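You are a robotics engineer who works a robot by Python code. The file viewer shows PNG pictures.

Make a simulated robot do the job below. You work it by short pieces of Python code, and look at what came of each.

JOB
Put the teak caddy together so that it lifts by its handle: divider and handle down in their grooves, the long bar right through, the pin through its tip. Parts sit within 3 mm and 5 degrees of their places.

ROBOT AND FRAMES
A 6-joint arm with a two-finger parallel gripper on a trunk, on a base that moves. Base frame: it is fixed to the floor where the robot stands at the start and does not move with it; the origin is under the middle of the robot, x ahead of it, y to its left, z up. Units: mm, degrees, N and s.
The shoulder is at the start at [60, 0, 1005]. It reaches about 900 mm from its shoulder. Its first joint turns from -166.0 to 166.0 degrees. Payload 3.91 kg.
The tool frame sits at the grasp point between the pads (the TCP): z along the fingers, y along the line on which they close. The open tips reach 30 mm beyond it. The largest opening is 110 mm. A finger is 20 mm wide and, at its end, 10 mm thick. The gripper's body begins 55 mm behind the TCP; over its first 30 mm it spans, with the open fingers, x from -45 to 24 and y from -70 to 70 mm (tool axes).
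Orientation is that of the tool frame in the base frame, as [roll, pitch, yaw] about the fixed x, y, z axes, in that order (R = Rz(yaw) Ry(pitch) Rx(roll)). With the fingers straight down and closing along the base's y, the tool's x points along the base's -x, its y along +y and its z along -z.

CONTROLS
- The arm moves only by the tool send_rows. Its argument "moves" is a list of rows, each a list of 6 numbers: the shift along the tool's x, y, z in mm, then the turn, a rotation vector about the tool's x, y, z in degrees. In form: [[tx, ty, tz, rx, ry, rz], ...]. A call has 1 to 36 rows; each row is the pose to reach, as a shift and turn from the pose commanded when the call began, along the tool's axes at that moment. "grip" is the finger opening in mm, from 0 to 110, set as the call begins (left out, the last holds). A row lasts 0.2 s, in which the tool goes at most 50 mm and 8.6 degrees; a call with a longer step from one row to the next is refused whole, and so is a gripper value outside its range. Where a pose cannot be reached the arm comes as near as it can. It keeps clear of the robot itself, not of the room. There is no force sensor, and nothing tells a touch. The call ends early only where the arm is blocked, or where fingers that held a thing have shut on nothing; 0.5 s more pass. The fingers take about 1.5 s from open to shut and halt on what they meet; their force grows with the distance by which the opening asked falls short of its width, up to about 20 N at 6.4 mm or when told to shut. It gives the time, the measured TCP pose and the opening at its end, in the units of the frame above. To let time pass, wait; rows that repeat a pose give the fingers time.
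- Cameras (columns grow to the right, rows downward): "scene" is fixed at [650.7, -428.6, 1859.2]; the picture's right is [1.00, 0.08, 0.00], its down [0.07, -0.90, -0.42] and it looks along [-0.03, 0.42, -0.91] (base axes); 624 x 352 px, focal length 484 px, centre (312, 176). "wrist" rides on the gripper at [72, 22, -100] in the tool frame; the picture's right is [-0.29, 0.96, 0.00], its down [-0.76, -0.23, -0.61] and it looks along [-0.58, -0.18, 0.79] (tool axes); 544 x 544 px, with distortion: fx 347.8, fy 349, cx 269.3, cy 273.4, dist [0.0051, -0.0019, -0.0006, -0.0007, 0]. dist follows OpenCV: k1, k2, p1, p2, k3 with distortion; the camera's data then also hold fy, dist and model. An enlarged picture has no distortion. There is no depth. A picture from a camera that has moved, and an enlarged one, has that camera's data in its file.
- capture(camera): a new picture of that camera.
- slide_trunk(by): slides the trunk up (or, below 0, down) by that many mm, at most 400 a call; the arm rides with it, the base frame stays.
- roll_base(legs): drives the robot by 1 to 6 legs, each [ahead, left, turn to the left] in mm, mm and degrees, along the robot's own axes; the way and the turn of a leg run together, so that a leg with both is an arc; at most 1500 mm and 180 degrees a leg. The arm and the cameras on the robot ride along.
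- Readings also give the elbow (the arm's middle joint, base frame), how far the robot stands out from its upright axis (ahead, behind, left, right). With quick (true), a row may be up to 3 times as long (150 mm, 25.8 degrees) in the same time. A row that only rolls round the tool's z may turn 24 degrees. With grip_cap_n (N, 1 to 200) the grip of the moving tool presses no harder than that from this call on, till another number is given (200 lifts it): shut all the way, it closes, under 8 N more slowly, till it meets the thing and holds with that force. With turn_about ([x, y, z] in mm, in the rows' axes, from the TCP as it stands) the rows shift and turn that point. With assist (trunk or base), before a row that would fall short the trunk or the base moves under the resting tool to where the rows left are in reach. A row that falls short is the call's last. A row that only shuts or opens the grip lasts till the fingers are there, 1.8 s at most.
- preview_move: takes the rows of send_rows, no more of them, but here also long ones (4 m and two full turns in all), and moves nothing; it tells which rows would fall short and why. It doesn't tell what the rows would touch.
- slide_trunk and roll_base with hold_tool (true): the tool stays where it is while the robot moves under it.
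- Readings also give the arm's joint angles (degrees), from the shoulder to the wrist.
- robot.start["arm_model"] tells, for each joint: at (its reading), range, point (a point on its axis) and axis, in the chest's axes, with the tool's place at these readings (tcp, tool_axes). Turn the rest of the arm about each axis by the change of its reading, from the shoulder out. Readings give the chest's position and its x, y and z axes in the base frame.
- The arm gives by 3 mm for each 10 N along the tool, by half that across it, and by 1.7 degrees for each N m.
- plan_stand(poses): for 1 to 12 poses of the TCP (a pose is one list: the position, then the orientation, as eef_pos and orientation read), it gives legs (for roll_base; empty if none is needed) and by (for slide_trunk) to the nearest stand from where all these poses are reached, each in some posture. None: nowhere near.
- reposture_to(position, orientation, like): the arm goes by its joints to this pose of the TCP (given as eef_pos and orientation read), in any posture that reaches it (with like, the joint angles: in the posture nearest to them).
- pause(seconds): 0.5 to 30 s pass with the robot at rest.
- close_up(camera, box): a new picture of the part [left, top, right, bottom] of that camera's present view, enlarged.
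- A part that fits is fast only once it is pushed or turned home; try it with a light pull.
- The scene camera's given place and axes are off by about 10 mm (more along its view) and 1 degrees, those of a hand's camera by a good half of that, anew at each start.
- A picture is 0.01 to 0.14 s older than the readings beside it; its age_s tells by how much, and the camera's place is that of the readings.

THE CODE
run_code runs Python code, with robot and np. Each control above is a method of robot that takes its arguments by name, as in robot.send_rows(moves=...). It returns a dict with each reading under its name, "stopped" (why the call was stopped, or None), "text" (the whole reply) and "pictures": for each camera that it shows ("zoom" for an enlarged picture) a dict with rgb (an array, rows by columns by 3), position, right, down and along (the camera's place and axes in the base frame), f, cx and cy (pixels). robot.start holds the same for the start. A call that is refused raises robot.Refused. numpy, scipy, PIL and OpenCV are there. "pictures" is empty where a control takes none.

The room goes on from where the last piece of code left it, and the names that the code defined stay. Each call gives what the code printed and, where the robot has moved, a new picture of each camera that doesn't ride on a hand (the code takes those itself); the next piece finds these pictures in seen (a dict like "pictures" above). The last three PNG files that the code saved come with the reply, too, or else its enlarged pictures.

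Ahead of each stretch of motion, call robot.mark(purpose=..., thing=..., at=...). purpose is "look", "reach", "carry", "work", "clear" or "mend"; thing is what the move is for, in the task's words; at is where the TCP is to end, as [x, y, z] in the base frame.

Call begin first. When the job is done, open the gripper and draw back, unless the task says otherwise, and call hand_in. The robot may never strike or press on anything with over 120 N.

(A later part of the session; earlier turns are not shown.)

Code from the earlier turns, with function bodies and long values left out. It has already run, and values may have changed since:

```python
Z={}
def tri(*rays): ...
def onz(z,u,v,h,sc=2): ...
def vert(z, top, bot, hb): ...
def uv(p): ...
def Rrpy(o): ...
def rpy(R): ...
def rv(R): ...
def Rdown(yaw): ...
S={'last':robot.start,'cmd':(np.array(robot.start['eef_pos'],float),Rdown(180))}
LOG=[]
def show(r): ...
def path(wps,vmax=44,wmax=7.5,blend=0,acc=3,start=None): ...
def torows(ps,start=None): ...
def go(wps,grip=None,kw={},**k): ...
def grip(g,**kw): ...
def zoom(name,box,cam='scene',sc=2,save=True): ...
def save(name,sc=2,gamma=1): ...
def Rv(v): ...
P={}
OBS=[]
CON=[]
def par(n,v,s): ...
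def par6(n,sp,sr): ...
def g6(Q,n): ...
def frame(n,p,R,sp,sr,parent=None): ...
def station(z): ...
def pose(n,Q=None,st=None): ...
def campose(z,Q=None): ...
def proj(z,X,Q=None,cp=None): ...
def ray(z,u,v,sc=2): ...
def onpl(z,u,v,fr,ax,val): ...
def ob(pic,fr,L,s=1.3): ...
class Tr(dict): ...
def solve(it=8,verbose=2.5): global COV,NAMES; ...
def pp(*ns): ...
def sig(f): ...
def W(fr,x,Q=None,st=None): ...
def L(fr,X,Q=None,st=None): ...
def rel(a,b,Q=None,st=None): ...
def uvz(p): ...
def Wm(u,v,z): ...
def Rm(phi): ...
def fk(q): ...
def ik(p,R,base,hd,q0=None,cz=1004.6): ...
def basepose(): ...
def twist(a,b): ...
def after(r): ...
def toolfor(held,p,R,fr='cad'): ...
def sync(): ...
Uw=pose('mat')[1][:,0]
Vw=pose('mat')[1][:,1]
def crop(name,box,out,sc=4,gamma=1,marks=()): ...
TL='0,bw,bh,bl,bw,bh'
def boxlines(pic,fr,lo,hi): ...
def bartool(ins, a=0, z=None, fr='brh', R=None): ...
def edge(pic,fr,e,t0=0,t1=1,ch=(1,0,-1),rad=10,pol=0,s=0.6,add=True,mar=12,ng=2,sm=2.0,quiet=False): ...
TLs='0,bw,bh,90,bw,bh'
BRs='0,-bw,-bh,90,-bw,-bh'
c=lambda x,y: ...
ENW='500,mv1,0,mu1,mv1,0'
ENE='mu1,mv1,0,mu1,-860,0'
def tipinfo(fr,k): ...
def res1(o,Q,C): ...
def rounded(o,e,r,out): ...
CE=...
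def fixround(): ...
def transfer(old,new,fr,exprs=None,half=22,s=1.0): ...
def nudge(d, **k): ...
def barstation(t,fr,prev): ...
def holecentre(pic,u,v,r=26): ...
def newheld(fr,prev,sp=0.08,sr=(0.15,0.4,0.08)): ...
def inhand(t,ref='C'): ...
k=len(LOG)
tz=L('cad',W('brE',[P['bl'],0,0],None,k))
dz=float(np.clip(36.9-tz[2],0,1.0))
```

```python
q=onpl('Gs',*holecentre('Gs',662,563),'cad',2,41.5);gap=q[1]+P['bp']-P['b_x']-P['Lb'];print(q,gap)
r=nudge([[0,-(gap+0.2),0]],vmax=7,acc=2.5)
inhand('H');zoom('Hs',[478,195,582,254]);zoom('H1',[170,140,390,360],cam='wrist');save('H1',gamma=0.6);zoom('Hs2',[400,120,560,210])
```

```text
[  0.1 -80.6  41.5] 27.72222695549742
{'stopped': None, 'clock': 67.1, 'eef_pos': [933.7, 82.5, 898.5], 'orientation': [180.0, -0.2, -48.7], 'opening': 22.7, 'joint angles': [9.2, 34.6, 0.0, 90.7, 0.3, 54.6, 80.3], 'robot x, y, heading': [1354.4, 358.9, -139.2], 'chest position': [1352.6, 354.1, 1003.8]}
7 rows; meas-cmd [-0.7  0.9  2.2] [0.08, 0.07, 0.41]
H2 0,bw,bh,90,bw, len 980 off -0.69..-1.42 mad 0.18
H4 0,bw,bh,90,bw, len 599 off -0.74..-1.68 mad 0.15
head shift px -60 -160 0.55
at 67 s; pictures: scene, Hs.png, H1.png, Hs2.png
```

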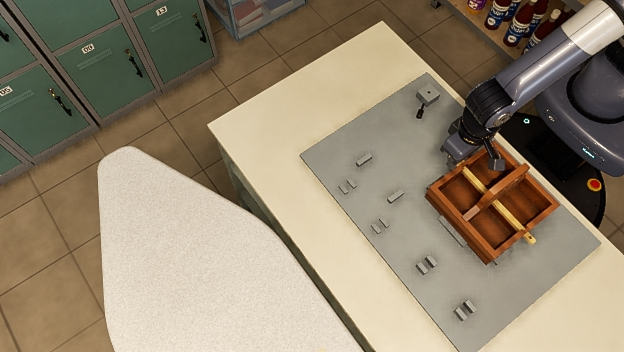

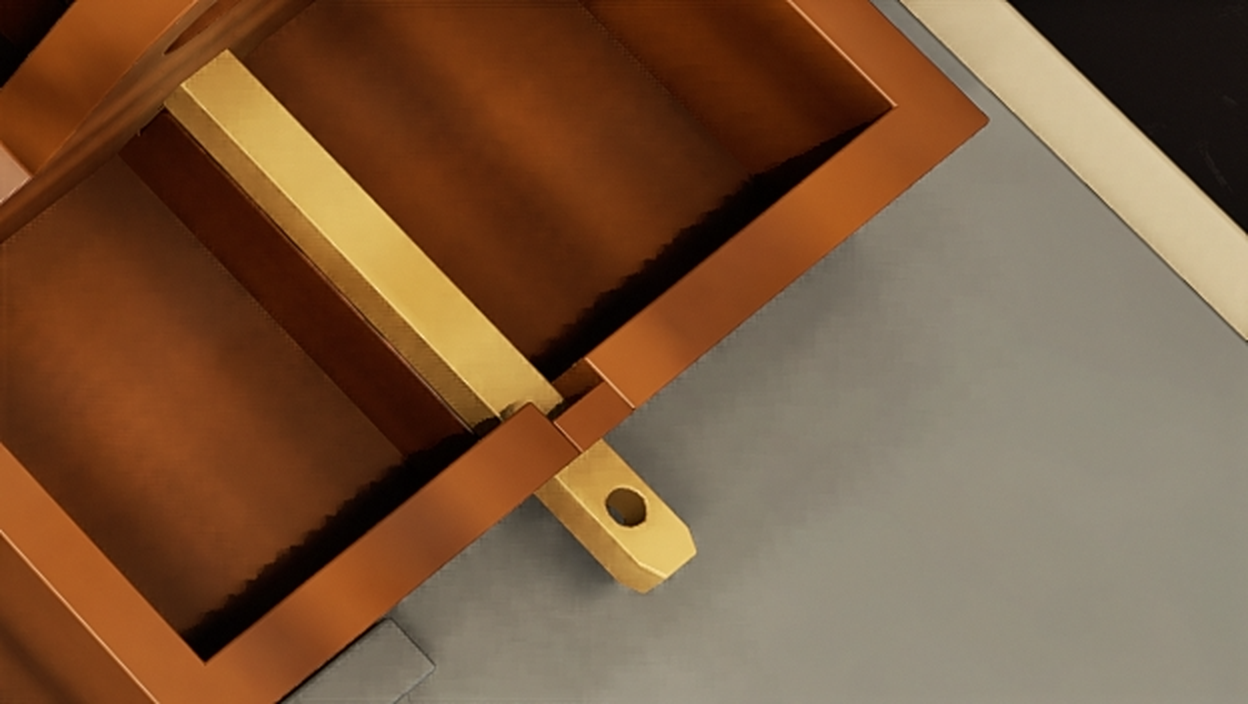

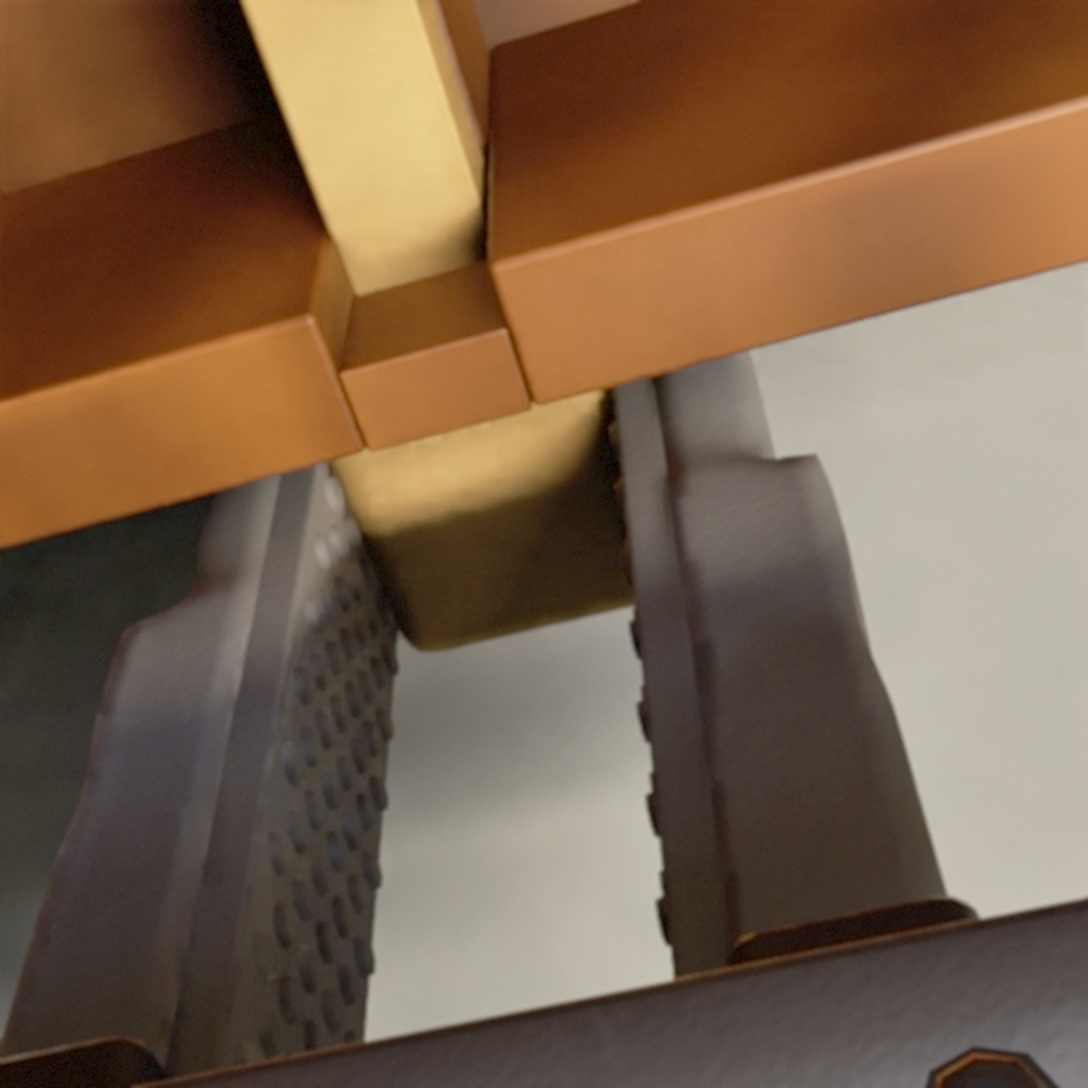

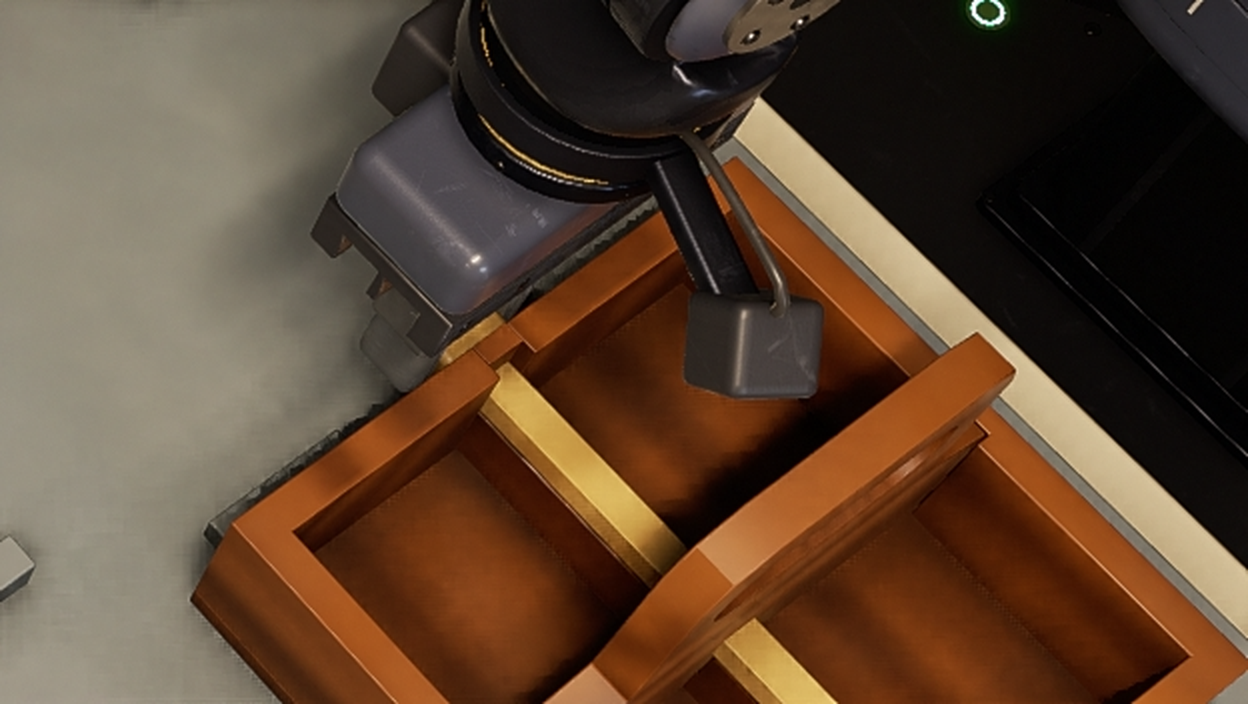

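```python
q=onpl('Hs',*holecentre('Hs',626,507),'cad',2,41.5);print('hole',q,'head gap',q[1]+P['bp']-P['b_x']-P['Lb'])
edge('Hs','cad',CE['SE'][0],.6,.98,rad=7,add=False);edge('Hs','cad',CE['NE'][0],.02,.98,rad=7,add=False)
frame('pn',[806,-389,7.5],Rv([0,0,31.3]),[10,10,3],[1e-5,3,4],'mat')
for n,v in dict(pR=7.3,pr=3,pH=24,pS=20).items():par(n,v,5)
AX='-20,0,0,20,0,0'
def cyl(pic,fr,pts,r,out,s=2):
    n=len(OBS);ob(pic,fr,[(u,v,AX) for u,v in pts],s)
    for o in OBS[n:]:rounded(o,AX,r,out)
cyl('y5','pn',[(455,258),(562,48)],'pR',[0,-1,0]);cyl('y5','pn',[(626,386),(738,186)],'pR',[0,1,0]);cyl('y5','pn',[(412,478),(490,333)],'pr',[0,-1,0]);cyl('y5','pn',[(480,526),(559,382)],'pr',[0,1,0])
cyl('A5','pn',[(542,292),(648,101)],'pR',[0,-1,0]);cyl('A5','pn',[(700,404),(806,226)],'pR',[0,1,0]);cyl('A5','pn',[(495,485),(570,358)],'pr',[0,-1,0]);cyl('A5','pn',[(558,530),(632,403)],'pr',[0,1,0])
cyl('pin','pn',[(483,510),(508,447)],'pR',[0,1,0],1.2);cyl('pin','pn',[(574,466),(548,536)],'pR',[0,-1,0],1.2);cyl('pin','pn',[(536,431),(557,381)],'pr',[0,1,0],1.2);cyl('pin','pn',[(562,439),(581,390)],'pr',[0,-1,0],1.2)
ob('y5','pn',[(533,336,'0,0,0'),(419,550,'pS,0,0'),(668,76,'-pH,0,0',6)],4);ob('A5','pn',[(613,363,'0,0,0'),(499,549,'pS,0,0')],4)
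solve(verbose=3);pp('pR','pr','pH','pS','k0','kv0','k1','kv1','kh');print(sig(lambda Q:rel('mat','pn',Q)))
for e in ['k0,kv0,kh','k0,kv1,kh']:print(L('pn',W('mat',eval(e,{},P))))
a=Z['Hs']['rgb'][...,1].astype(float);print('hole dia',onpl('Hs',612,493,'cad',2,41.5)-onpl('Hs',640.5,521.5,'cad',2,41.5))
def ring(pic,fr,x,r):
    t=np.linspace(0,2*np.pi,60);return proj(Z[pic],np.array([W(fr,[x,r*np.cos(a),r*np.sin(a)],None,Z[pic]['st']) for a in t]))
def pinmarks(pic,fr):return [ring(pic,fr,0,P['pR']),ring(pic,fr,-P['pH'],P['pR']-3),ring(pic,fr,-P['pH']+3,P['pR']),ring(pic,fr,P['pS'],1.6),ring(pic,fr,P['pS']-3.5,P['pr'])]
crop('A5',[400,40,900,620],'x1',1.8,gamma=0.6,marks=pinmarks('A5','pn'));crop('pin',[440,340,640,580],'x2',4,gamma=0.6,marks=pinmarks('pin','pn'))
```

```text
hole [   0.  -108.5   41.5] head gap -0.09717063137286175
Hs -La,-Lb,H,La,- len 373 off 0.42..0.38 mad 0.07
Hs La,-Lb,H,La,Lb len 130 off -0.37..-0.39 mad 0.04
rms 0.99 n 698
  out c1 cad [631. 428.] -Ia,g2,H [ 2.7 -2.9]
  out A5 pn [806. 226.] -20,0,0,20,0,0 [-8.2  0. ]
pR 6.57(0.05); pr 2.70(0.05); pH 21.32(0.49); pS 20.32(0.47); k0 825.33(0.31); kv0 -389.70(0.38); k1 864.63(0.33); kv1 -350.18(0.39); kh 24.11(0.15)
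([801.5, -390.88, 17.21, -0.0, 1.11, 30.93], [0.41, 0.4, 0.52, 0.01, 1.55, 0.3])
[ 20.9 -11.2   7.3]
[41.2 22.7  7.7]
hole dia [-0.2  6.5  0. ]
at 67 s; pictures: x1.png, x2.png
```

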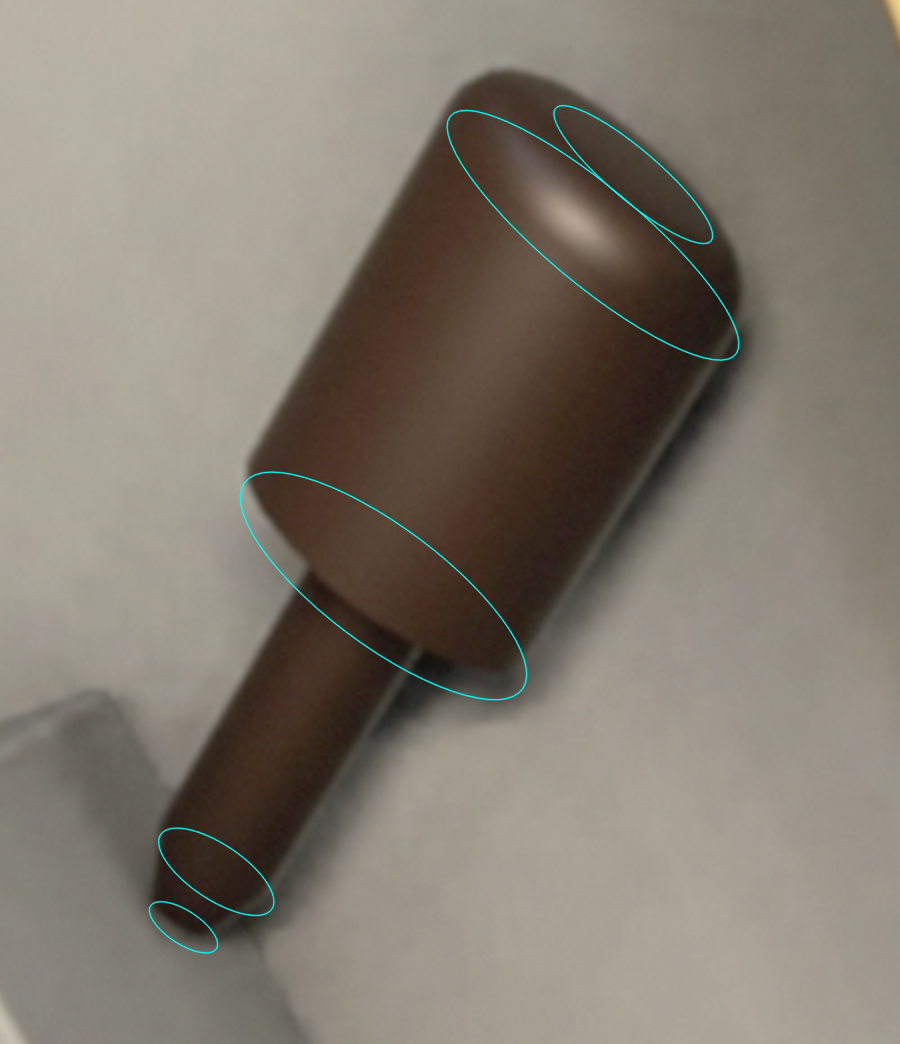

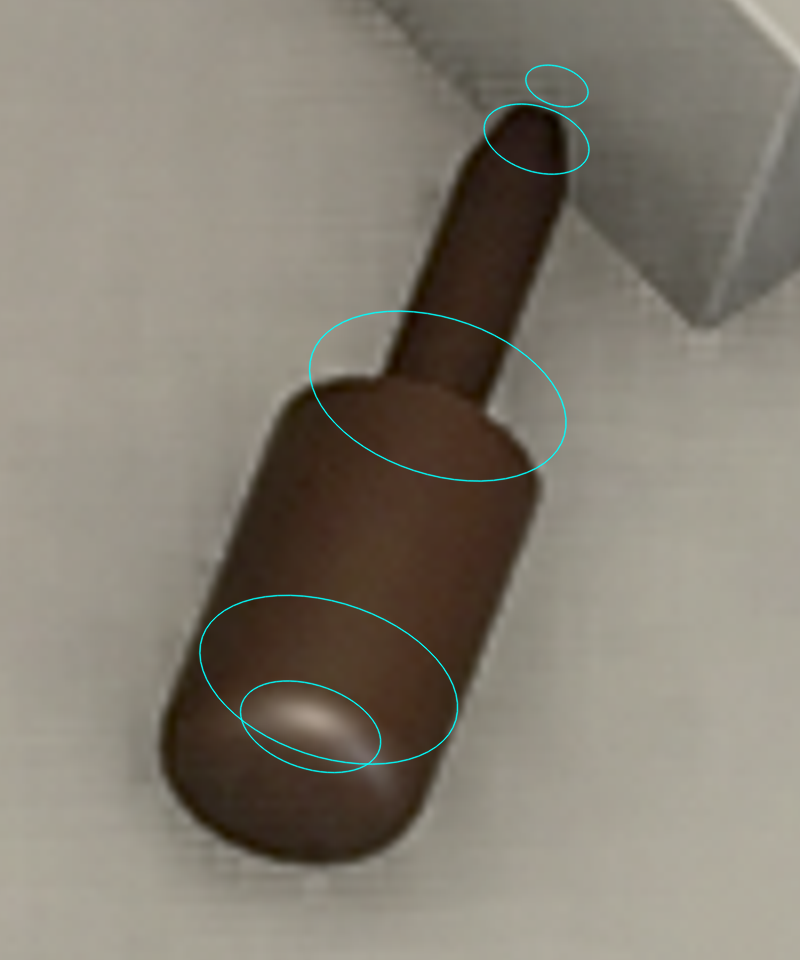

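```python
OBS[:]=[o for o in OBS if not(o['pic']=='pin' and o['fr']=='pn') and not(o['pic']=='A5' and o['uv'][0]==806)]
CON.append(lambda Q:(rel('mat','pn',Q)[2]-Q['pR'])/0.1);CON.append(lambda Q:Q['pn_r1']/0.3)
solve(verbose=3);pp('pR','pr','pH','pS');print(sig(lambda Q:rel('mat','pn',Q)))
for e in ['k0,kv0,kh','k0,kv1,kh']:print(L('pn',W('mat',eval(e,{},P))))
zoom('pin2',[375,72,479,131],save=False)
crop('A5',[400,40,900,620],'x1',1.8,gamma=0.6,marks=pinmarks('A5','pn'));crop('pin2',[440,340,640,580],'x2',4,gamma=0.6,marks=pinmarks('pin2','pn'))
```

```text
rms 0.92 n 691
  out c1 cad [631. 428.] -Ia,g2,H [ 2.8 -2.9]
pR 6.99(0.05); pr 2.88(0.05); pH 22.73(0.50); pS 21.49(0.38)
([805.95, -390.63, 6.98, 0.0, -0.01, 31.19], [0.37, 0.4, 0.11, 0.0, 0.3, 0.18])
[17.1 -9.3 17.1]
[37.5 24.5 17.1]
at 67 s; pictures: x1.png, x2.png
```

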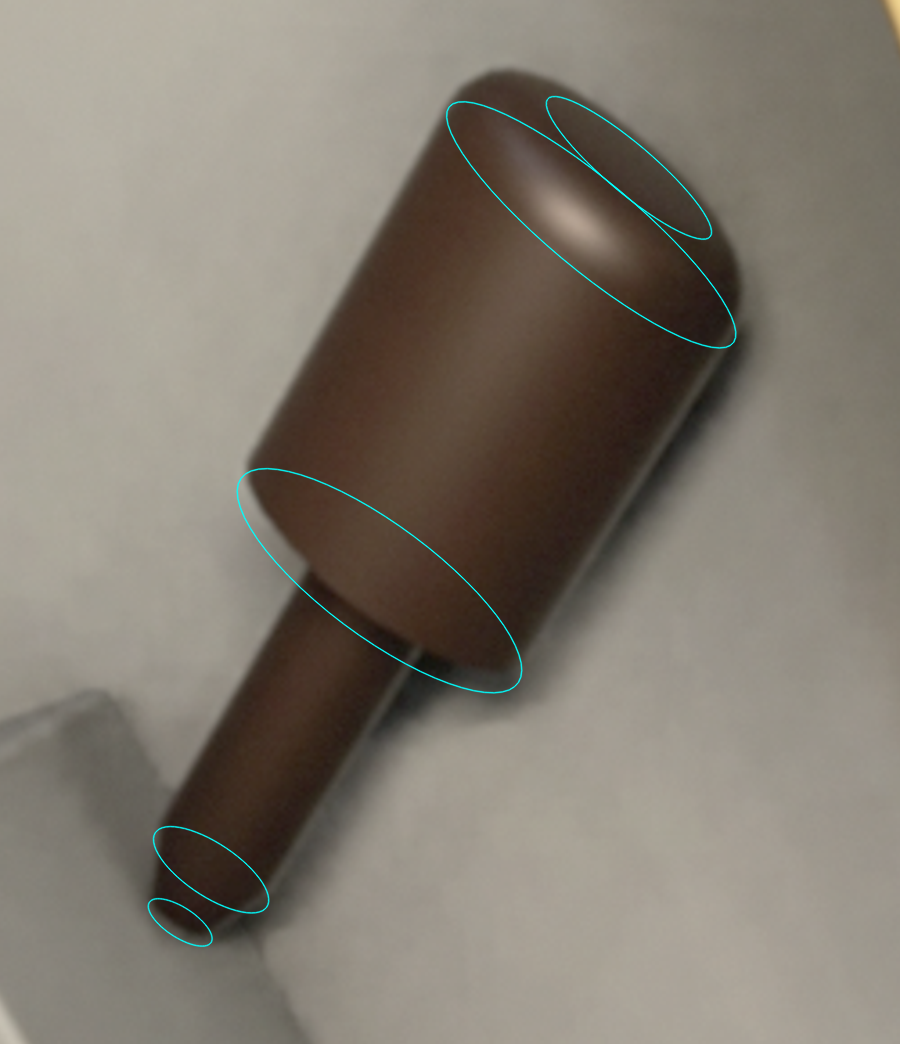

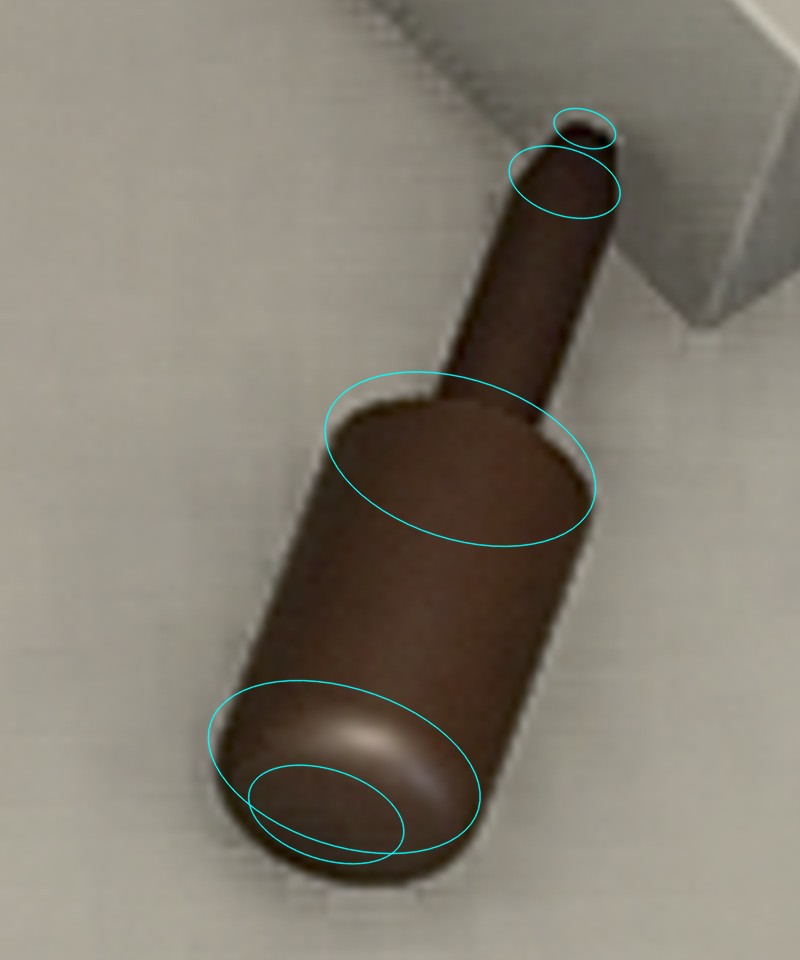

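```python
b=np.radians(45);zt=np.array([np.cos(b),0,-np.sin(b)]);xt=np.array([np.sin(b),0,np.cos(b)]);Rpt=np.c_[xt,np.cross(zt,xt),zt]
ppt=np.array([-14.7,0,-5.5])+9.7*xt-30*zt
def pingrasp(off=(0,0,0)):
    p,R=pose('pn');return p+R@(ppt+off),R@Rpt
frame('pnh',-Rpt.T@ppt,Rpt.T,[2,0.3,2],[1e-5,4,1],'tool')
Rpin=np.c_[[0,0,-1],[1,0,0],[0,-1,0]].astype(float);print(np.linalg.det(Rpin))
HOLE=np.array([0,-108.5,41.0])
def pintool(h,fr='pnh',d=(0,0)): return toolfor(fr,HOLE+[d[0],d[1],h+20.7],Rpin)  # h = tip above the bar
def joints(ps,q=None):
    q=np.array(q if q is not None else S['last']['joint angles'],float);c=S['last']['chest position']
    for p,R in ps:
        q,e=ik(p,R,c,-139.2,q,c[2]);print(L('mat',p),q,e)
    return q
p0,R0=S['cmd']
wpA=[(p0+[0,0,32]+8*Vw,R0),pingrasp([-16,0,26])]
q=joints(path(wpA,blend=1)[::2]+[wpA[-1]]);print(robot.preview_move(moves=torows(path(wpA,blend=1)))['text'])
g=pingrasp();wpB=[(g[0]+[0,0,45]-8*Uw,g[1]),(Wm(815,-600,222),Rm(-30)),(Wm(790,-745,215),Rm(-62)@Rv([0,-22,0])),pintool(35),pintool(8)]
q=joints(path(wpB,blend=1.2,start=g),q)
```

```text
1.0
[ 759.9 -549.    68.5] [ 9.  34.4  0.  90.3  0.4 55.3 80.7] 0.0
[ 760.2 -536.7   94.1] [10.8 33.2 -0.  86.9  1.  62.1 73.7] 0.0
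[ 761.1 -521.7   90.4] [13.  36.9 -0.  82.   1.4 69.6 58.4] 0.0
[ 762.  -506.8   85.6] [14.3 40.9 -0.  77.   0.  76.9 44.3] 0.0
[ 762.9 -491.9   80.8] [14.9 44.8 -0.  72.2 -2.7 83.6 30.8] 0.0
[ 763.7 -477.    76. ] [15.  48.5 -0.  67.9 -6.5 89.2 17.7] 0.0
[ 764.6 -462.1   71.1] [ 14.8  51.7  -0.   64.6 -11.2  93.4   4.5] 0.0
[ 765.5 -447.2   66.3] [ 14.3  54.3   0.   62.4 -16.6  96.   -8.7] 0.0
[ 766.3 -432.3   61.5] [ 13.7  56.1  -0.   61.7 -22.4  96.6 -21.8] 0.0
[ 767.2 -418.2   56.9] [ 13.2  57.1  -0.   62.3 -28.   95.5 -33.8] 0.0
[ 767.4 -414.    55.5] [ 13.   57.3  -0.   62.8 -29.7  94.8 -37.3] 0.0
[ 767.4 -414.    55.5] [ 13.   57.3  -0.   62.8 -29.7  94.8 -37.3] 0.0
every row is in reach
[ 780.5 -405.7   33.2] [ 14.2  58.1  -0.   65.9 -30.3  91.  -36.2] 0.0
[ 776.8 -405.8   53.9] [ 14.1  56.5  -0.   64.8 -30.2  93.4 -37.5] 0.0
[ 776.4 -416.3   77. ] [ 13.7  53.4   0.   65.  -27.8  95.  -35.3] 0.0
[ 779.  -433.    95.2] [ 13.3  49.8   0.   66.6 -24.   95.1 -30.6] 0.0
[ 783.1 -452.2  109.8] [ 12.8  46.   -0.   69.1 -19.8  94.1 -24.6] 0.0
[ 787.3 -471.4  124.4] [ 12.2  42.   -0.   71.7 -15.9  92.7 -18.5] 0.0
[ 791.4 -490.6  139. ] [ 11.5  37.9  -0.   74.4 -12.2  91.  -12.4] 0.0
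[ 795.5 -509.8  153.5] [10.6 33.8 -0.  77.1 -8.9 89.  -6.1] 0.0
[ 799.7 -529.   168.1] [ 9.5 29.5  0.  79.9 -6.  86.7  0.3] 0.0
[ 803.8 -548.2  182.7] [ 8.1 25.3 -0.  82.6 -3.6 84.2  7.1] 0.0
[ 808.  -567.4  197.3] [ 6.4 21.1 -0.  85.1 -1.7 81.5 14.2] 0.0
[ 811.6 -587.1  210.9] [ 4.1 17.1 -0.  87.5 -0.6 78.7 22. ] 0.0
[ 812.  -609.9  218.8] [ 0.2 14.3  0.  89.4 -1.5 75.7 32. ] 0.0
[ 808.8 -636.   220.3] [-5.3 13.4  0.  90.4 -4.7 73.1 44.3] 0.0
[ 804.  -663.6  218.9] [-11.4  14.    0.   90.4  -9.3  71.7  57.9] 0.0
[ 799.3 -691.3  217.6] [-17.5  15.4  -0.   89.4 -14.1  71.7  71.4] 0.0
[ 794.5 -718.6  216. ] [-23.1  17.8  -0.   87.5 -18.8  73.1  84.4] 0.0
[ 789.3 -740.4  209.3] [-27.6  21.3  -0.   85.1 -23.2  75.4  95.9] 0.0
[ 783.6 -754.8  195.7] [-30.8  25.8   0.   82.7 -27.1  78.3 105.6] 0.0
[ 777.5 -764.4  177.5] [-32.9  31.   -0.   79.9 -30.2  81.6 114. ] 0.0
[ 771.4 -773.8  159.3] [-34.5  36.5   0.   76.4 -32.4  85.6 121.4] 0.0
[ 765.5 -783.   140.3] [-35.6  42.3  -0.   72.3 -34.   89.9 128. ] 0.0
[ 760.9 -790.1  120.2] [-36.3  47.3   0.   68.8 -34.7  93.  132.9] 0.0
[ 760.2 -791.2  102.3] [-36.4  49.4  -0.   68.8 -34.8  92.  134.7] 0.0
[ 760.2 -791.2   98.8] [-36.4  49.7   0.   68.9 -34.8  91.7 134.9] 0.0
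at 67 s; pictures: scene
```

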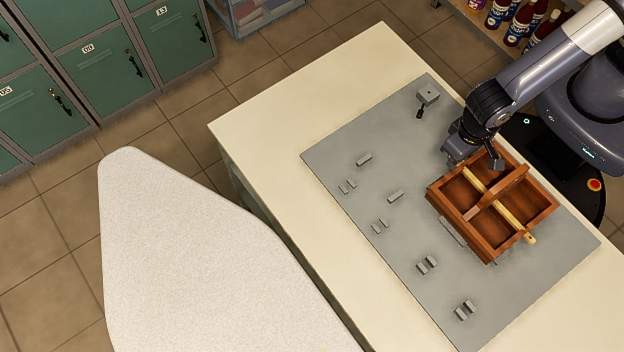

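```python
robot.mark(purpose='clear',thing='long bar',at=wpA[0][0].round(1).tolist())
r=grip(36)
S['cmd']=(0.5*(S['cmd'][0]+np.array(r['eef_pos'])),S['cmd'][1])
robot.mark(purpose='reach',thing='pin',at=pingrasp()[0].round(1).tolist())
r=go(wpA,blend=1)
zoom('J0',[0,0,544,544],cam='wrist');c=proj(Z['J0'],W('pn',[8,0,0]))/2 if not station(Z['J0']) else 0
zoom('J1',[c[0]-90,max(0,c[1]-90),c[0]+90,max(0,c[1]-90)+180],cam='wrist');save('J1',gamma=0.6);zoom('Js',[478,195,582,254])
```

```text
{'stopped': None, 'clock': 67.8, 'eef_pos': [934.1, 82.3, 898.4], 'orientation': [180.0, -0.2, -48.7], 'opening': 36.0, 'joint angles': [9.1, 34.6, 0.0, 90.7, 0.3, 54.7, 80.4], 'robot x, y, heading': [1354.4, 358.9, -139.2], 'chest position': [1352.6, 354.2, 1003.8]}
{'stopped': None, 'clock': 72.5, 'eef_pos': [851.3, 190.9, 885.9], 'orientation': [179.9, -44.8, 72.3], 'opening': 36.0, 'joint angles': [13.3, 57.1, 0.0, 63.1, -29.7, 94.3, -37.6], 'robot x, y, heading': [1354.4, 358.9, -139.2], 'chest position': [1352.2, 354.1, 1003.8]}
21 rows; meas-cmd [ 0.1  1.7 -1. ] [-0.22, -0.0, 0.16]
at 72 s; pictures: scene, J0.png, J1.png, Js.png
```

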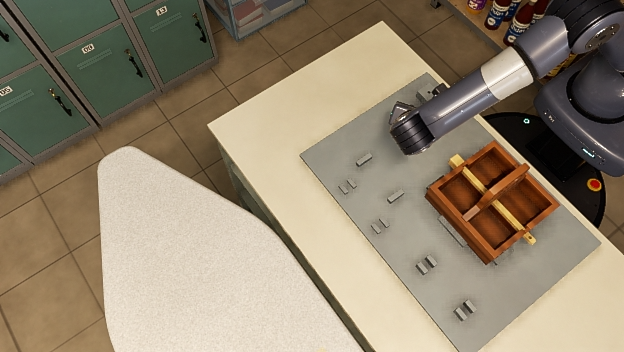

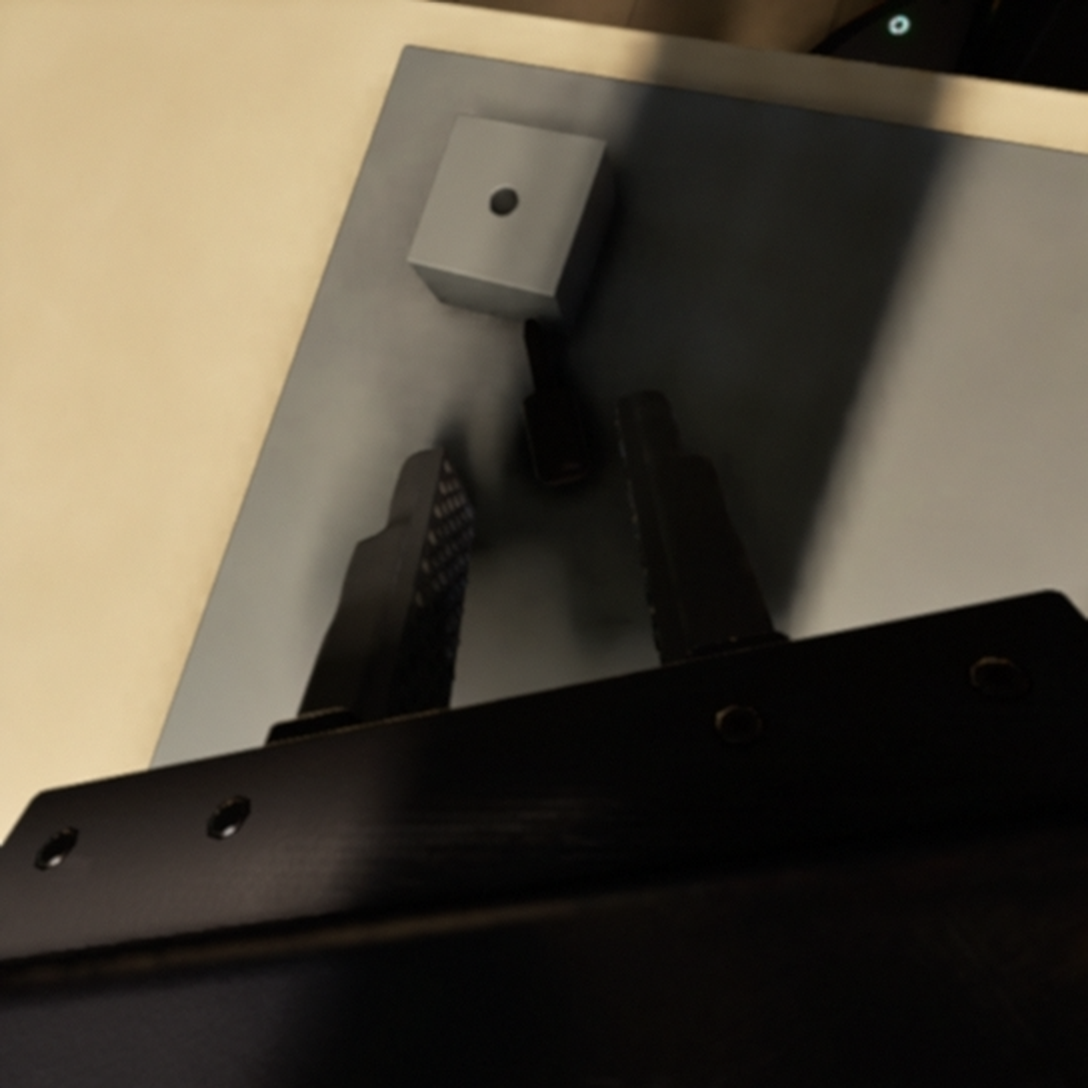

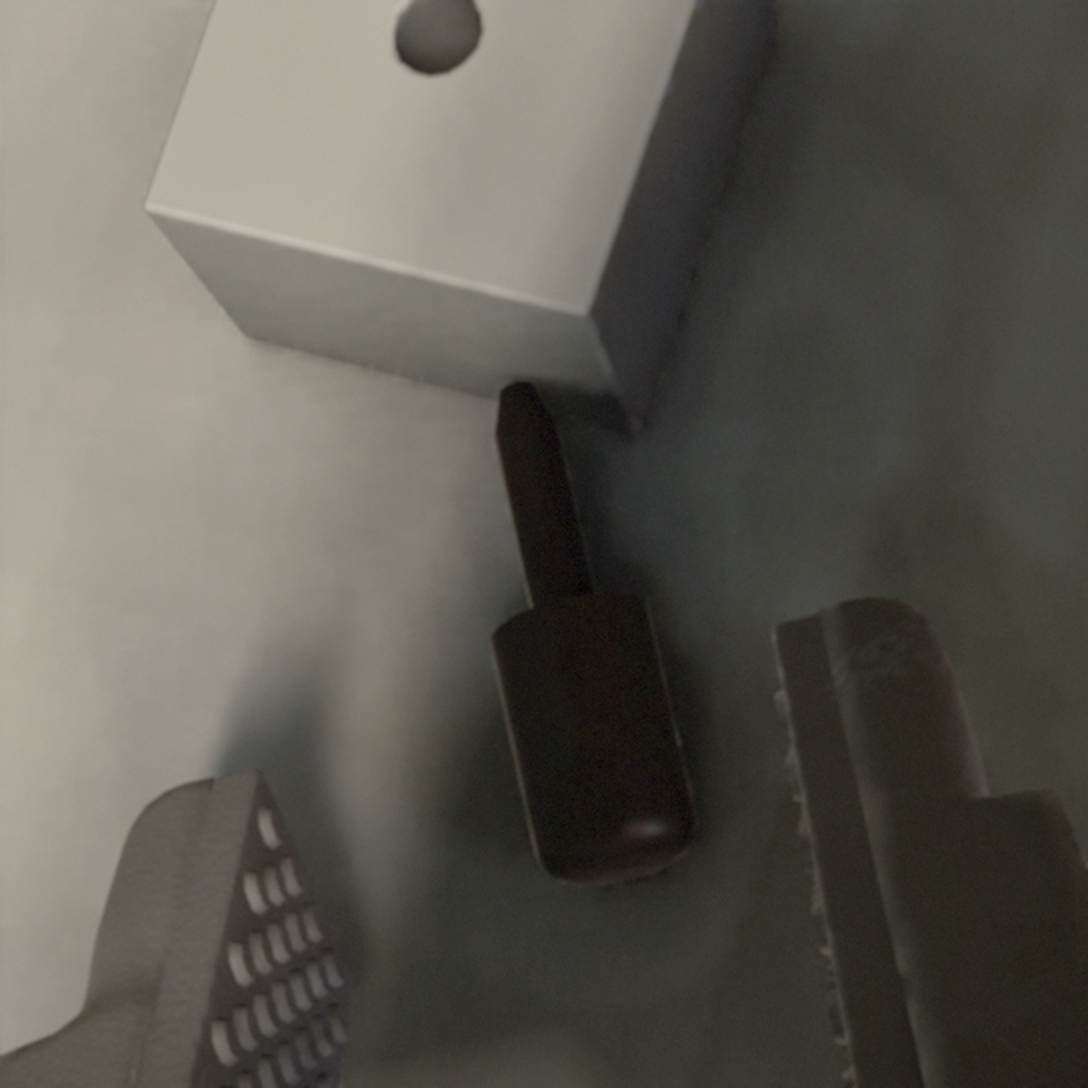

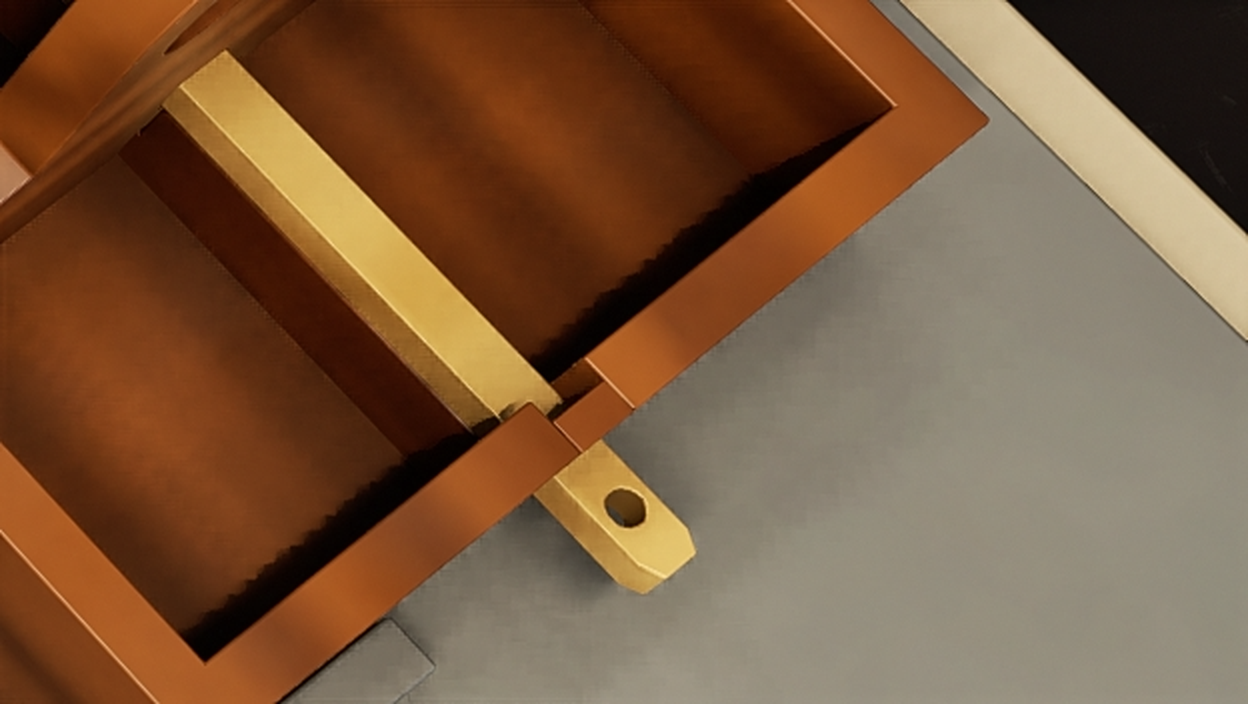

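```python
ob('J1','mat',[(143,207,'k0,kv1,kh'),(589,315,'k0,kv0,kh'),(245,335,'k0,kv1,0',3),(438,31,'(k0+k1)/2,(kv0+kv1)/2,kh')],2)
ob('J0','mat',[(607,141,'k1,kv0,kh'),(459,114,'k1,kv1,kh')])
cyl('J1','pn',[(491,645),(534,845)],'pR',[0,1,0]);cyl('J1','pn',[(648,605),(692,800)],'pR',[0,-1,0]);cyl('J1','pn',[(497,440),(529,602)],'pr',[0,1,0]);cyl('J1','pn',[(559,440),(594,588)],'pr',[0,-1,0])
solve(verbose=3);edge('J0','mat',ENW,0.3,0.98,rad=6,s=0.6);edge('J0','mat',ENE,0.01,0.12,rad=6,s=0.6);fixround();solve(verbose=3);k=len(LOG)
print(sig(lambda Q:L('pn',W('tool',[-Q['fw'],0,Q['ft']],Q,k),Q)));pp('fw','ft');sync()
ppt=np.array([-14.7,0,-5.5])+P['fw']*xt-P['ft']*zt
r=go([pingrasp([-2,0,7]),pingrasp()],vmax=9,blend=0.7,acc=2,grip=28)
zoom('K1',[190,110,370,290],cam='wrist');save('K1',gamma=0.55);zoom('K0',[0,0,544,544],cam='wrist');save('K0',gamma=0.7)
```

```text
rms 0.92 n 705
  out c1 cad [631. 428.] -Ia,g2,H [ 2.8 -3. ]
J0 500,mv1,0,mu1, len 926 off 1.77..4.33 mad 0.11
J0 mu1,mv1,0,mu1, len 195 off 4.13..4.90 mad 0.09
rms 0.92 n 709
  out c1 cad [631. 428.] -Ia,g2,H [ 2.8 -3. ]
([-30.34, 0.86, 18.95], [0.38, 0.13, 0.43])
fw 9.71(0.10); ft 29.57(0.37)
fit-cmd [-0.4  1.1 -1.4] [-0.2, 0.01, 0.08]
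{'stopped': None, 'clock': 73.9, 'eef_pos': [856.5, 206.0, 862.7], 'orientation': [-179.9, -45.3, 72.1], 'opening': 28.0, 'joint angles': [14.2, 58.3, 0.0, 66.2, -30.6, 90.6, -36.0], 'robot x, y, heading': [1354.4, 358.9, -139.2], 'chest position': [1352.2, 354.1, 1003.8]}
6 rows; meas-cmd [0.1 1.2 1.6] [0.26, -0.01, 0.02]
at 74 s; pictures: scene, K1.png, K0.png
```

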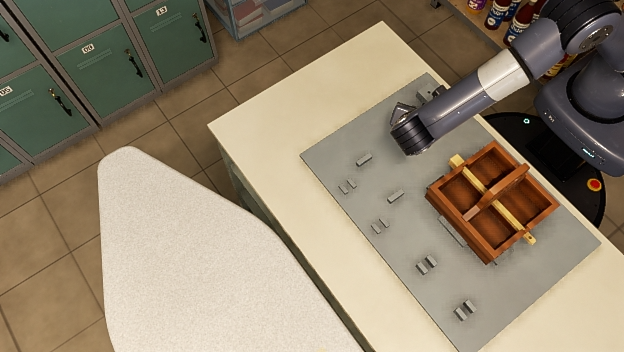

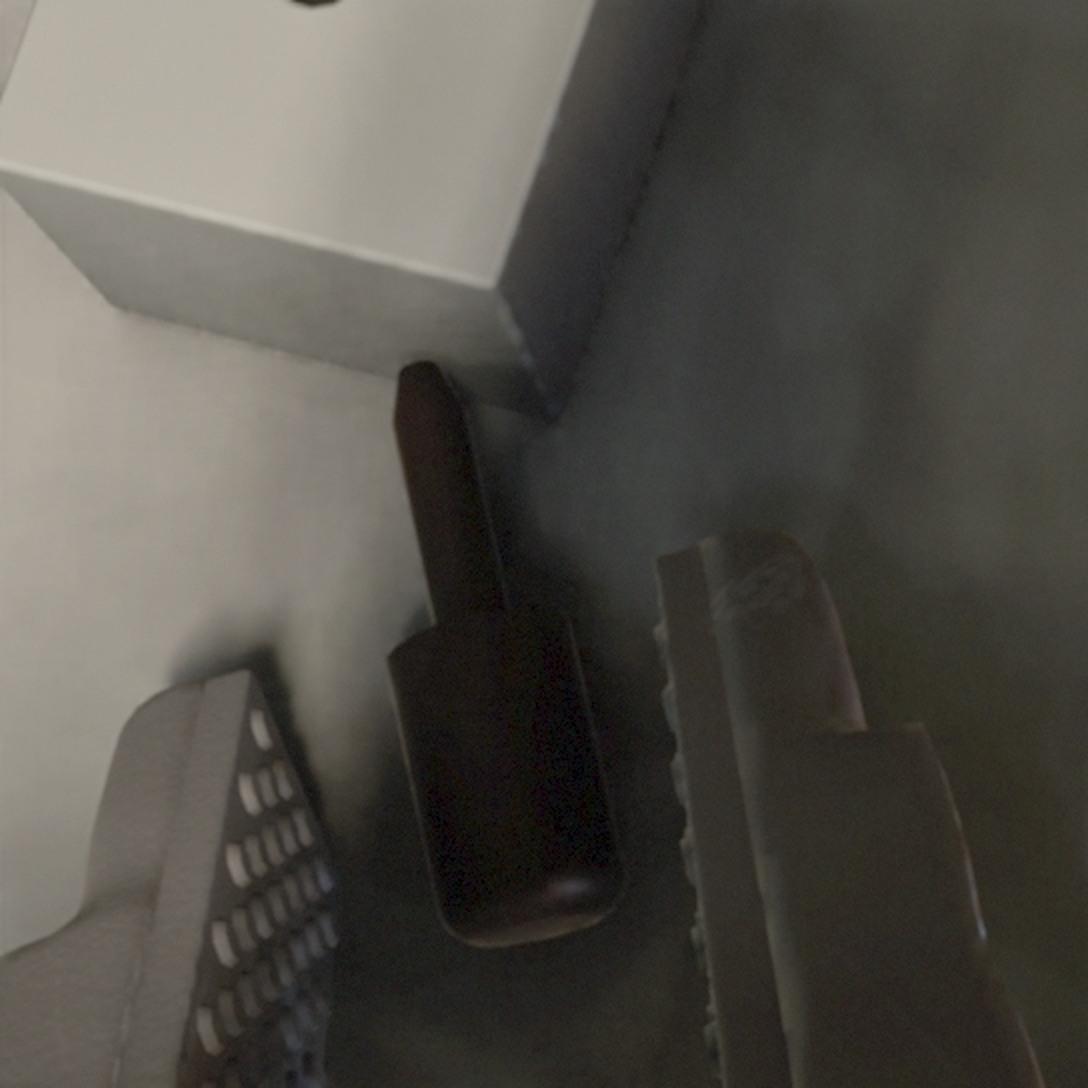

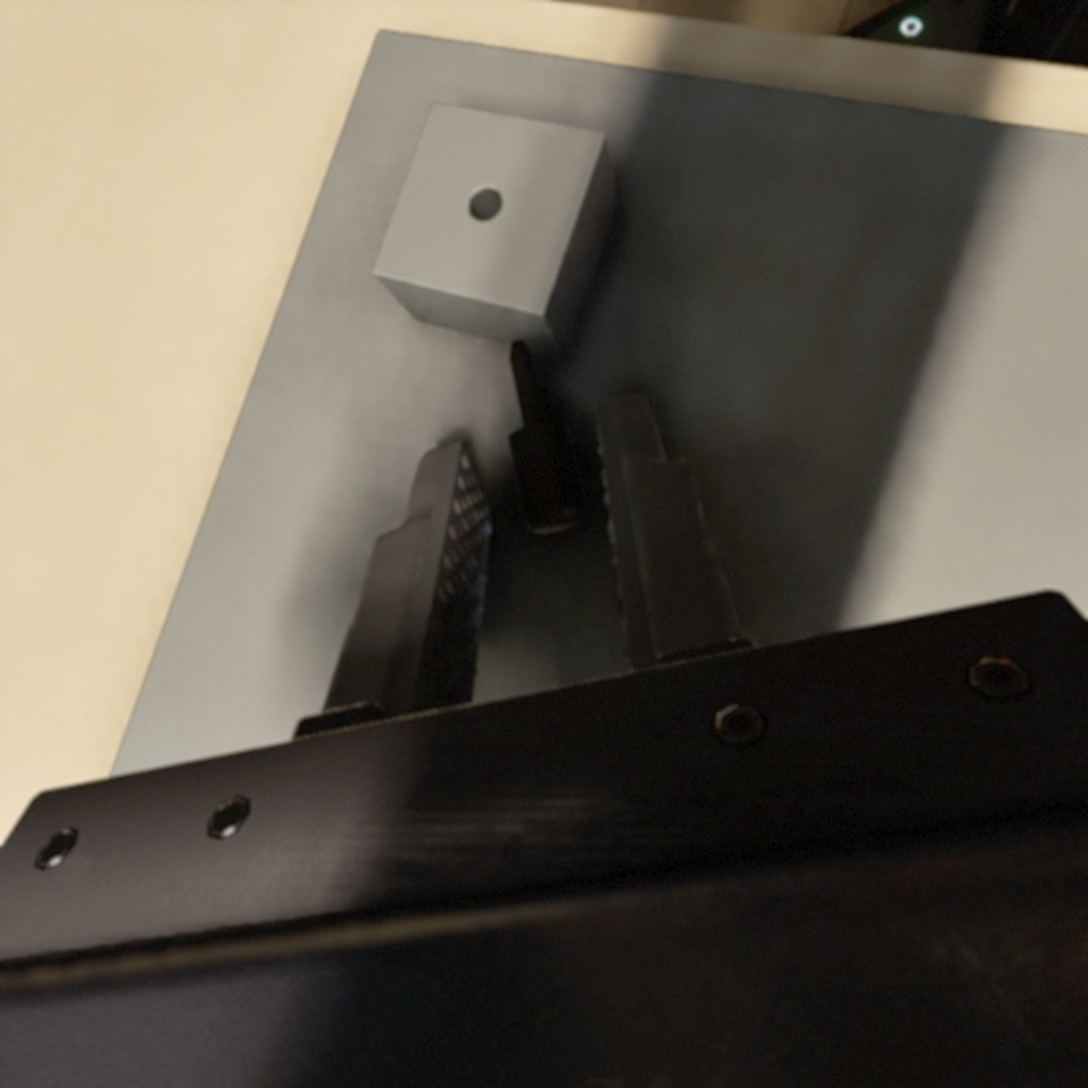

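```python
ob('K1','mat',[(497,288,'k0,kv0,kh'),(110,304,'k0,kv1,0',3)],2)
ob('K0','mat',[(606,133,'k1,kv0,kh'),(433,101,'k1,kv1,kh'),(373,272,'k0,kv1,kh'),(485,204,'(k0+k1)/2,(kv0+kv1)/2,kh')])
cyl('K1','pn',[(387,668),(437,908)],'pR',[0,1,0]);cyl('K1','pn',[(571,622),(624,870)],'pR',[0,-1,0]);cyl('K1','pn',[(395,432),(432,620)],'pr',[0,1,0]);cyl('K1','pn',[(470,425),(509,605)],'pr',[0,-1,0])
solve(verbose=3);edge('K0','mat',ENW,0.3,0.98,rad=6,s=0.6);edge('K0','mat',ENE,0.01,0.12,rad=6,s=0.6);fixround();solve(verbose=3);k=len(LOG)
print(sig(lambda Q:L('pn',W('tool',[-Q['fw'],0,Q['ft']],Q,k),Q)),sig(lambda Q:rel('st%d'%k,'pn',Q)));pp('pR','pr')
for q in [(417,361),(470,610),(535,941)]:print(onpl('K1',*q,'pn',2,0))
```

```text
rms 0.92 n 723
  out c1 cad [631. 428.] -Ia,g2,H [ 2.8 -3. ]
K0 500,mv1,0,mu1, len 1050 off 1.89..5.15 mad 0.10
K0 mu1,mv1,0,mu1, len 220 off 5.14..5.62 mad 0.05
rms 0.92 n 727
  out c1 cad [631. 428.] -Ia,g2,H [ 2.8 -3. ]
([-14.82, 0.1, -4.7], [0.37, 0.1, 0.38]) ([4.08, 0.1, 36.31, 179.95, -45.28, 0.02], [0.23, 0.09, 0.5, 0.17, 0.29, 0.19])
pR 6.96(0.04); pr 2.85(0.04)
[21.9 -0.   0. ]
[1.9 0.  0. ]
[-23.5   0.4   0. ]
at 74 s; pictures: none, as the robot has not moved
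```

```python
r=grip(0)
zoom('L1',[190,110,370,290],cam='wrist');save('L1',gamma=0.55)
```

```text
{'stopped': None, 'clock': 74.7, 'eef_pos': [855.6, 203.7, 862.7], 'orientation': [-179.9, -45.4, 72.3], 'opening': 12.9, 'joint angles': [14.2, 58.4, 0.0, 65.9, -30.6, 90.9, -36.1], 'robot x, y, heading': [1354.4, 358.9, -139.2], 'chest position': [1352.2, 354.1, 1003.8]}
at 75 s; pictures: scene, L1.png
```

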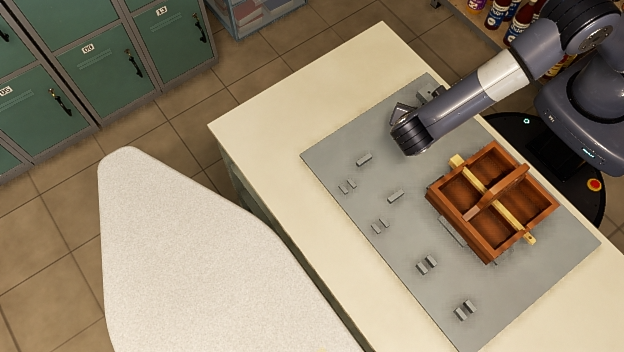

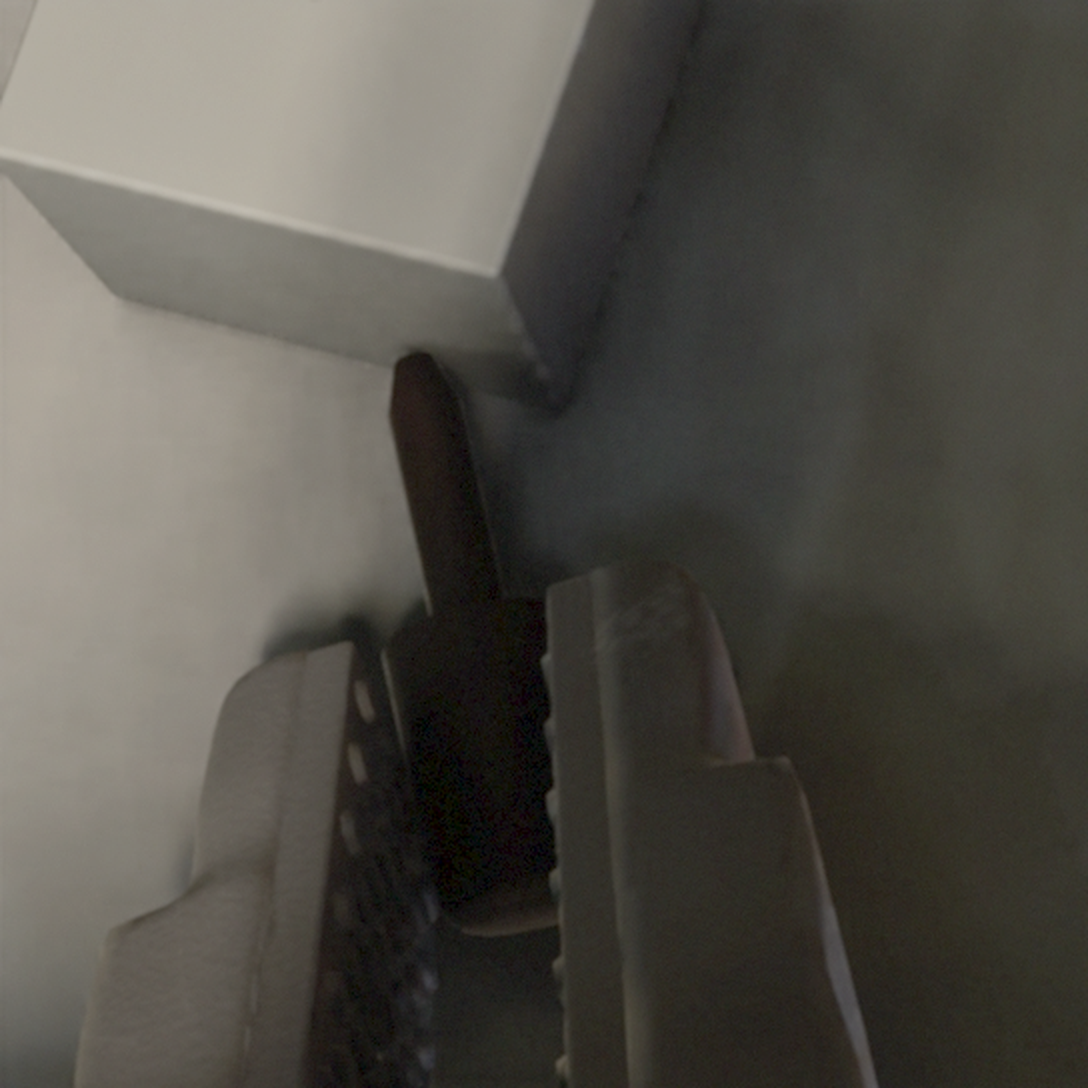

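```python
e=rel('st%d'%k,'pn');frame('pnh',[e[0]+0.55,0,e[2]+0.55],Rrpy([180,e[4],0]),[1,0.3,0.6],[1e-5,3,1],'tool')
q=onpl('Js',*holecentre('Js',626,508),'cad',2,40.8);HOLE=q.copy();print(HOLE)
g=S['cmd'];wpB=[(g[0]+[0,0,45]-8*Uw,g[1]),(Wm(815,-600,222),Rm(-30)),(Wm(790,-745,215),Rm(-62)@Rv([0,-22,0])),pintool(35),pintool(8)]
robot.mark(purpose='carry',thing='pin',at=pintool(-22)[0].round(1).tolist())
t=robot.preview_move(moves=torows(path(wpB,blend=1.2)))['text'];print(t);assert 'every row is in reach' in t
r=go(wpB,blend=1.2)
zoom('M0',[0,0,544,544],cam='wrist');save('M0',gamma=0.8);zoom('M1',[170,80,370,280],cam='wrist');save('M1',gamma=0.65);zoom('Ms',[485,200,589,259])
```

```text
[   0.3 -108.6   40.8]
every row is in reach
{'stopped': None, 'clock': 80.9, 'eef_pos': [1093.5, -100.8, 931.1], 'orientation': [-179.7, 44.9, -48.5], 'opening': 12.9, 'joint angles': [-36.2, 49.3, 0.0, 69.4, -34.7, 91.3, 134.6], 'robot x, y, heading': [1354.4, 358.9, -139.2], 'chest position': [1353.3, 352.4, 1005.0]}
25 rows; meas-cmd [ 0.6 -0.2 -0.3] [0.28, -0.04, 0.41]
at 81 s; pictures: scene, M0.png, M1.png, Ms.png
```

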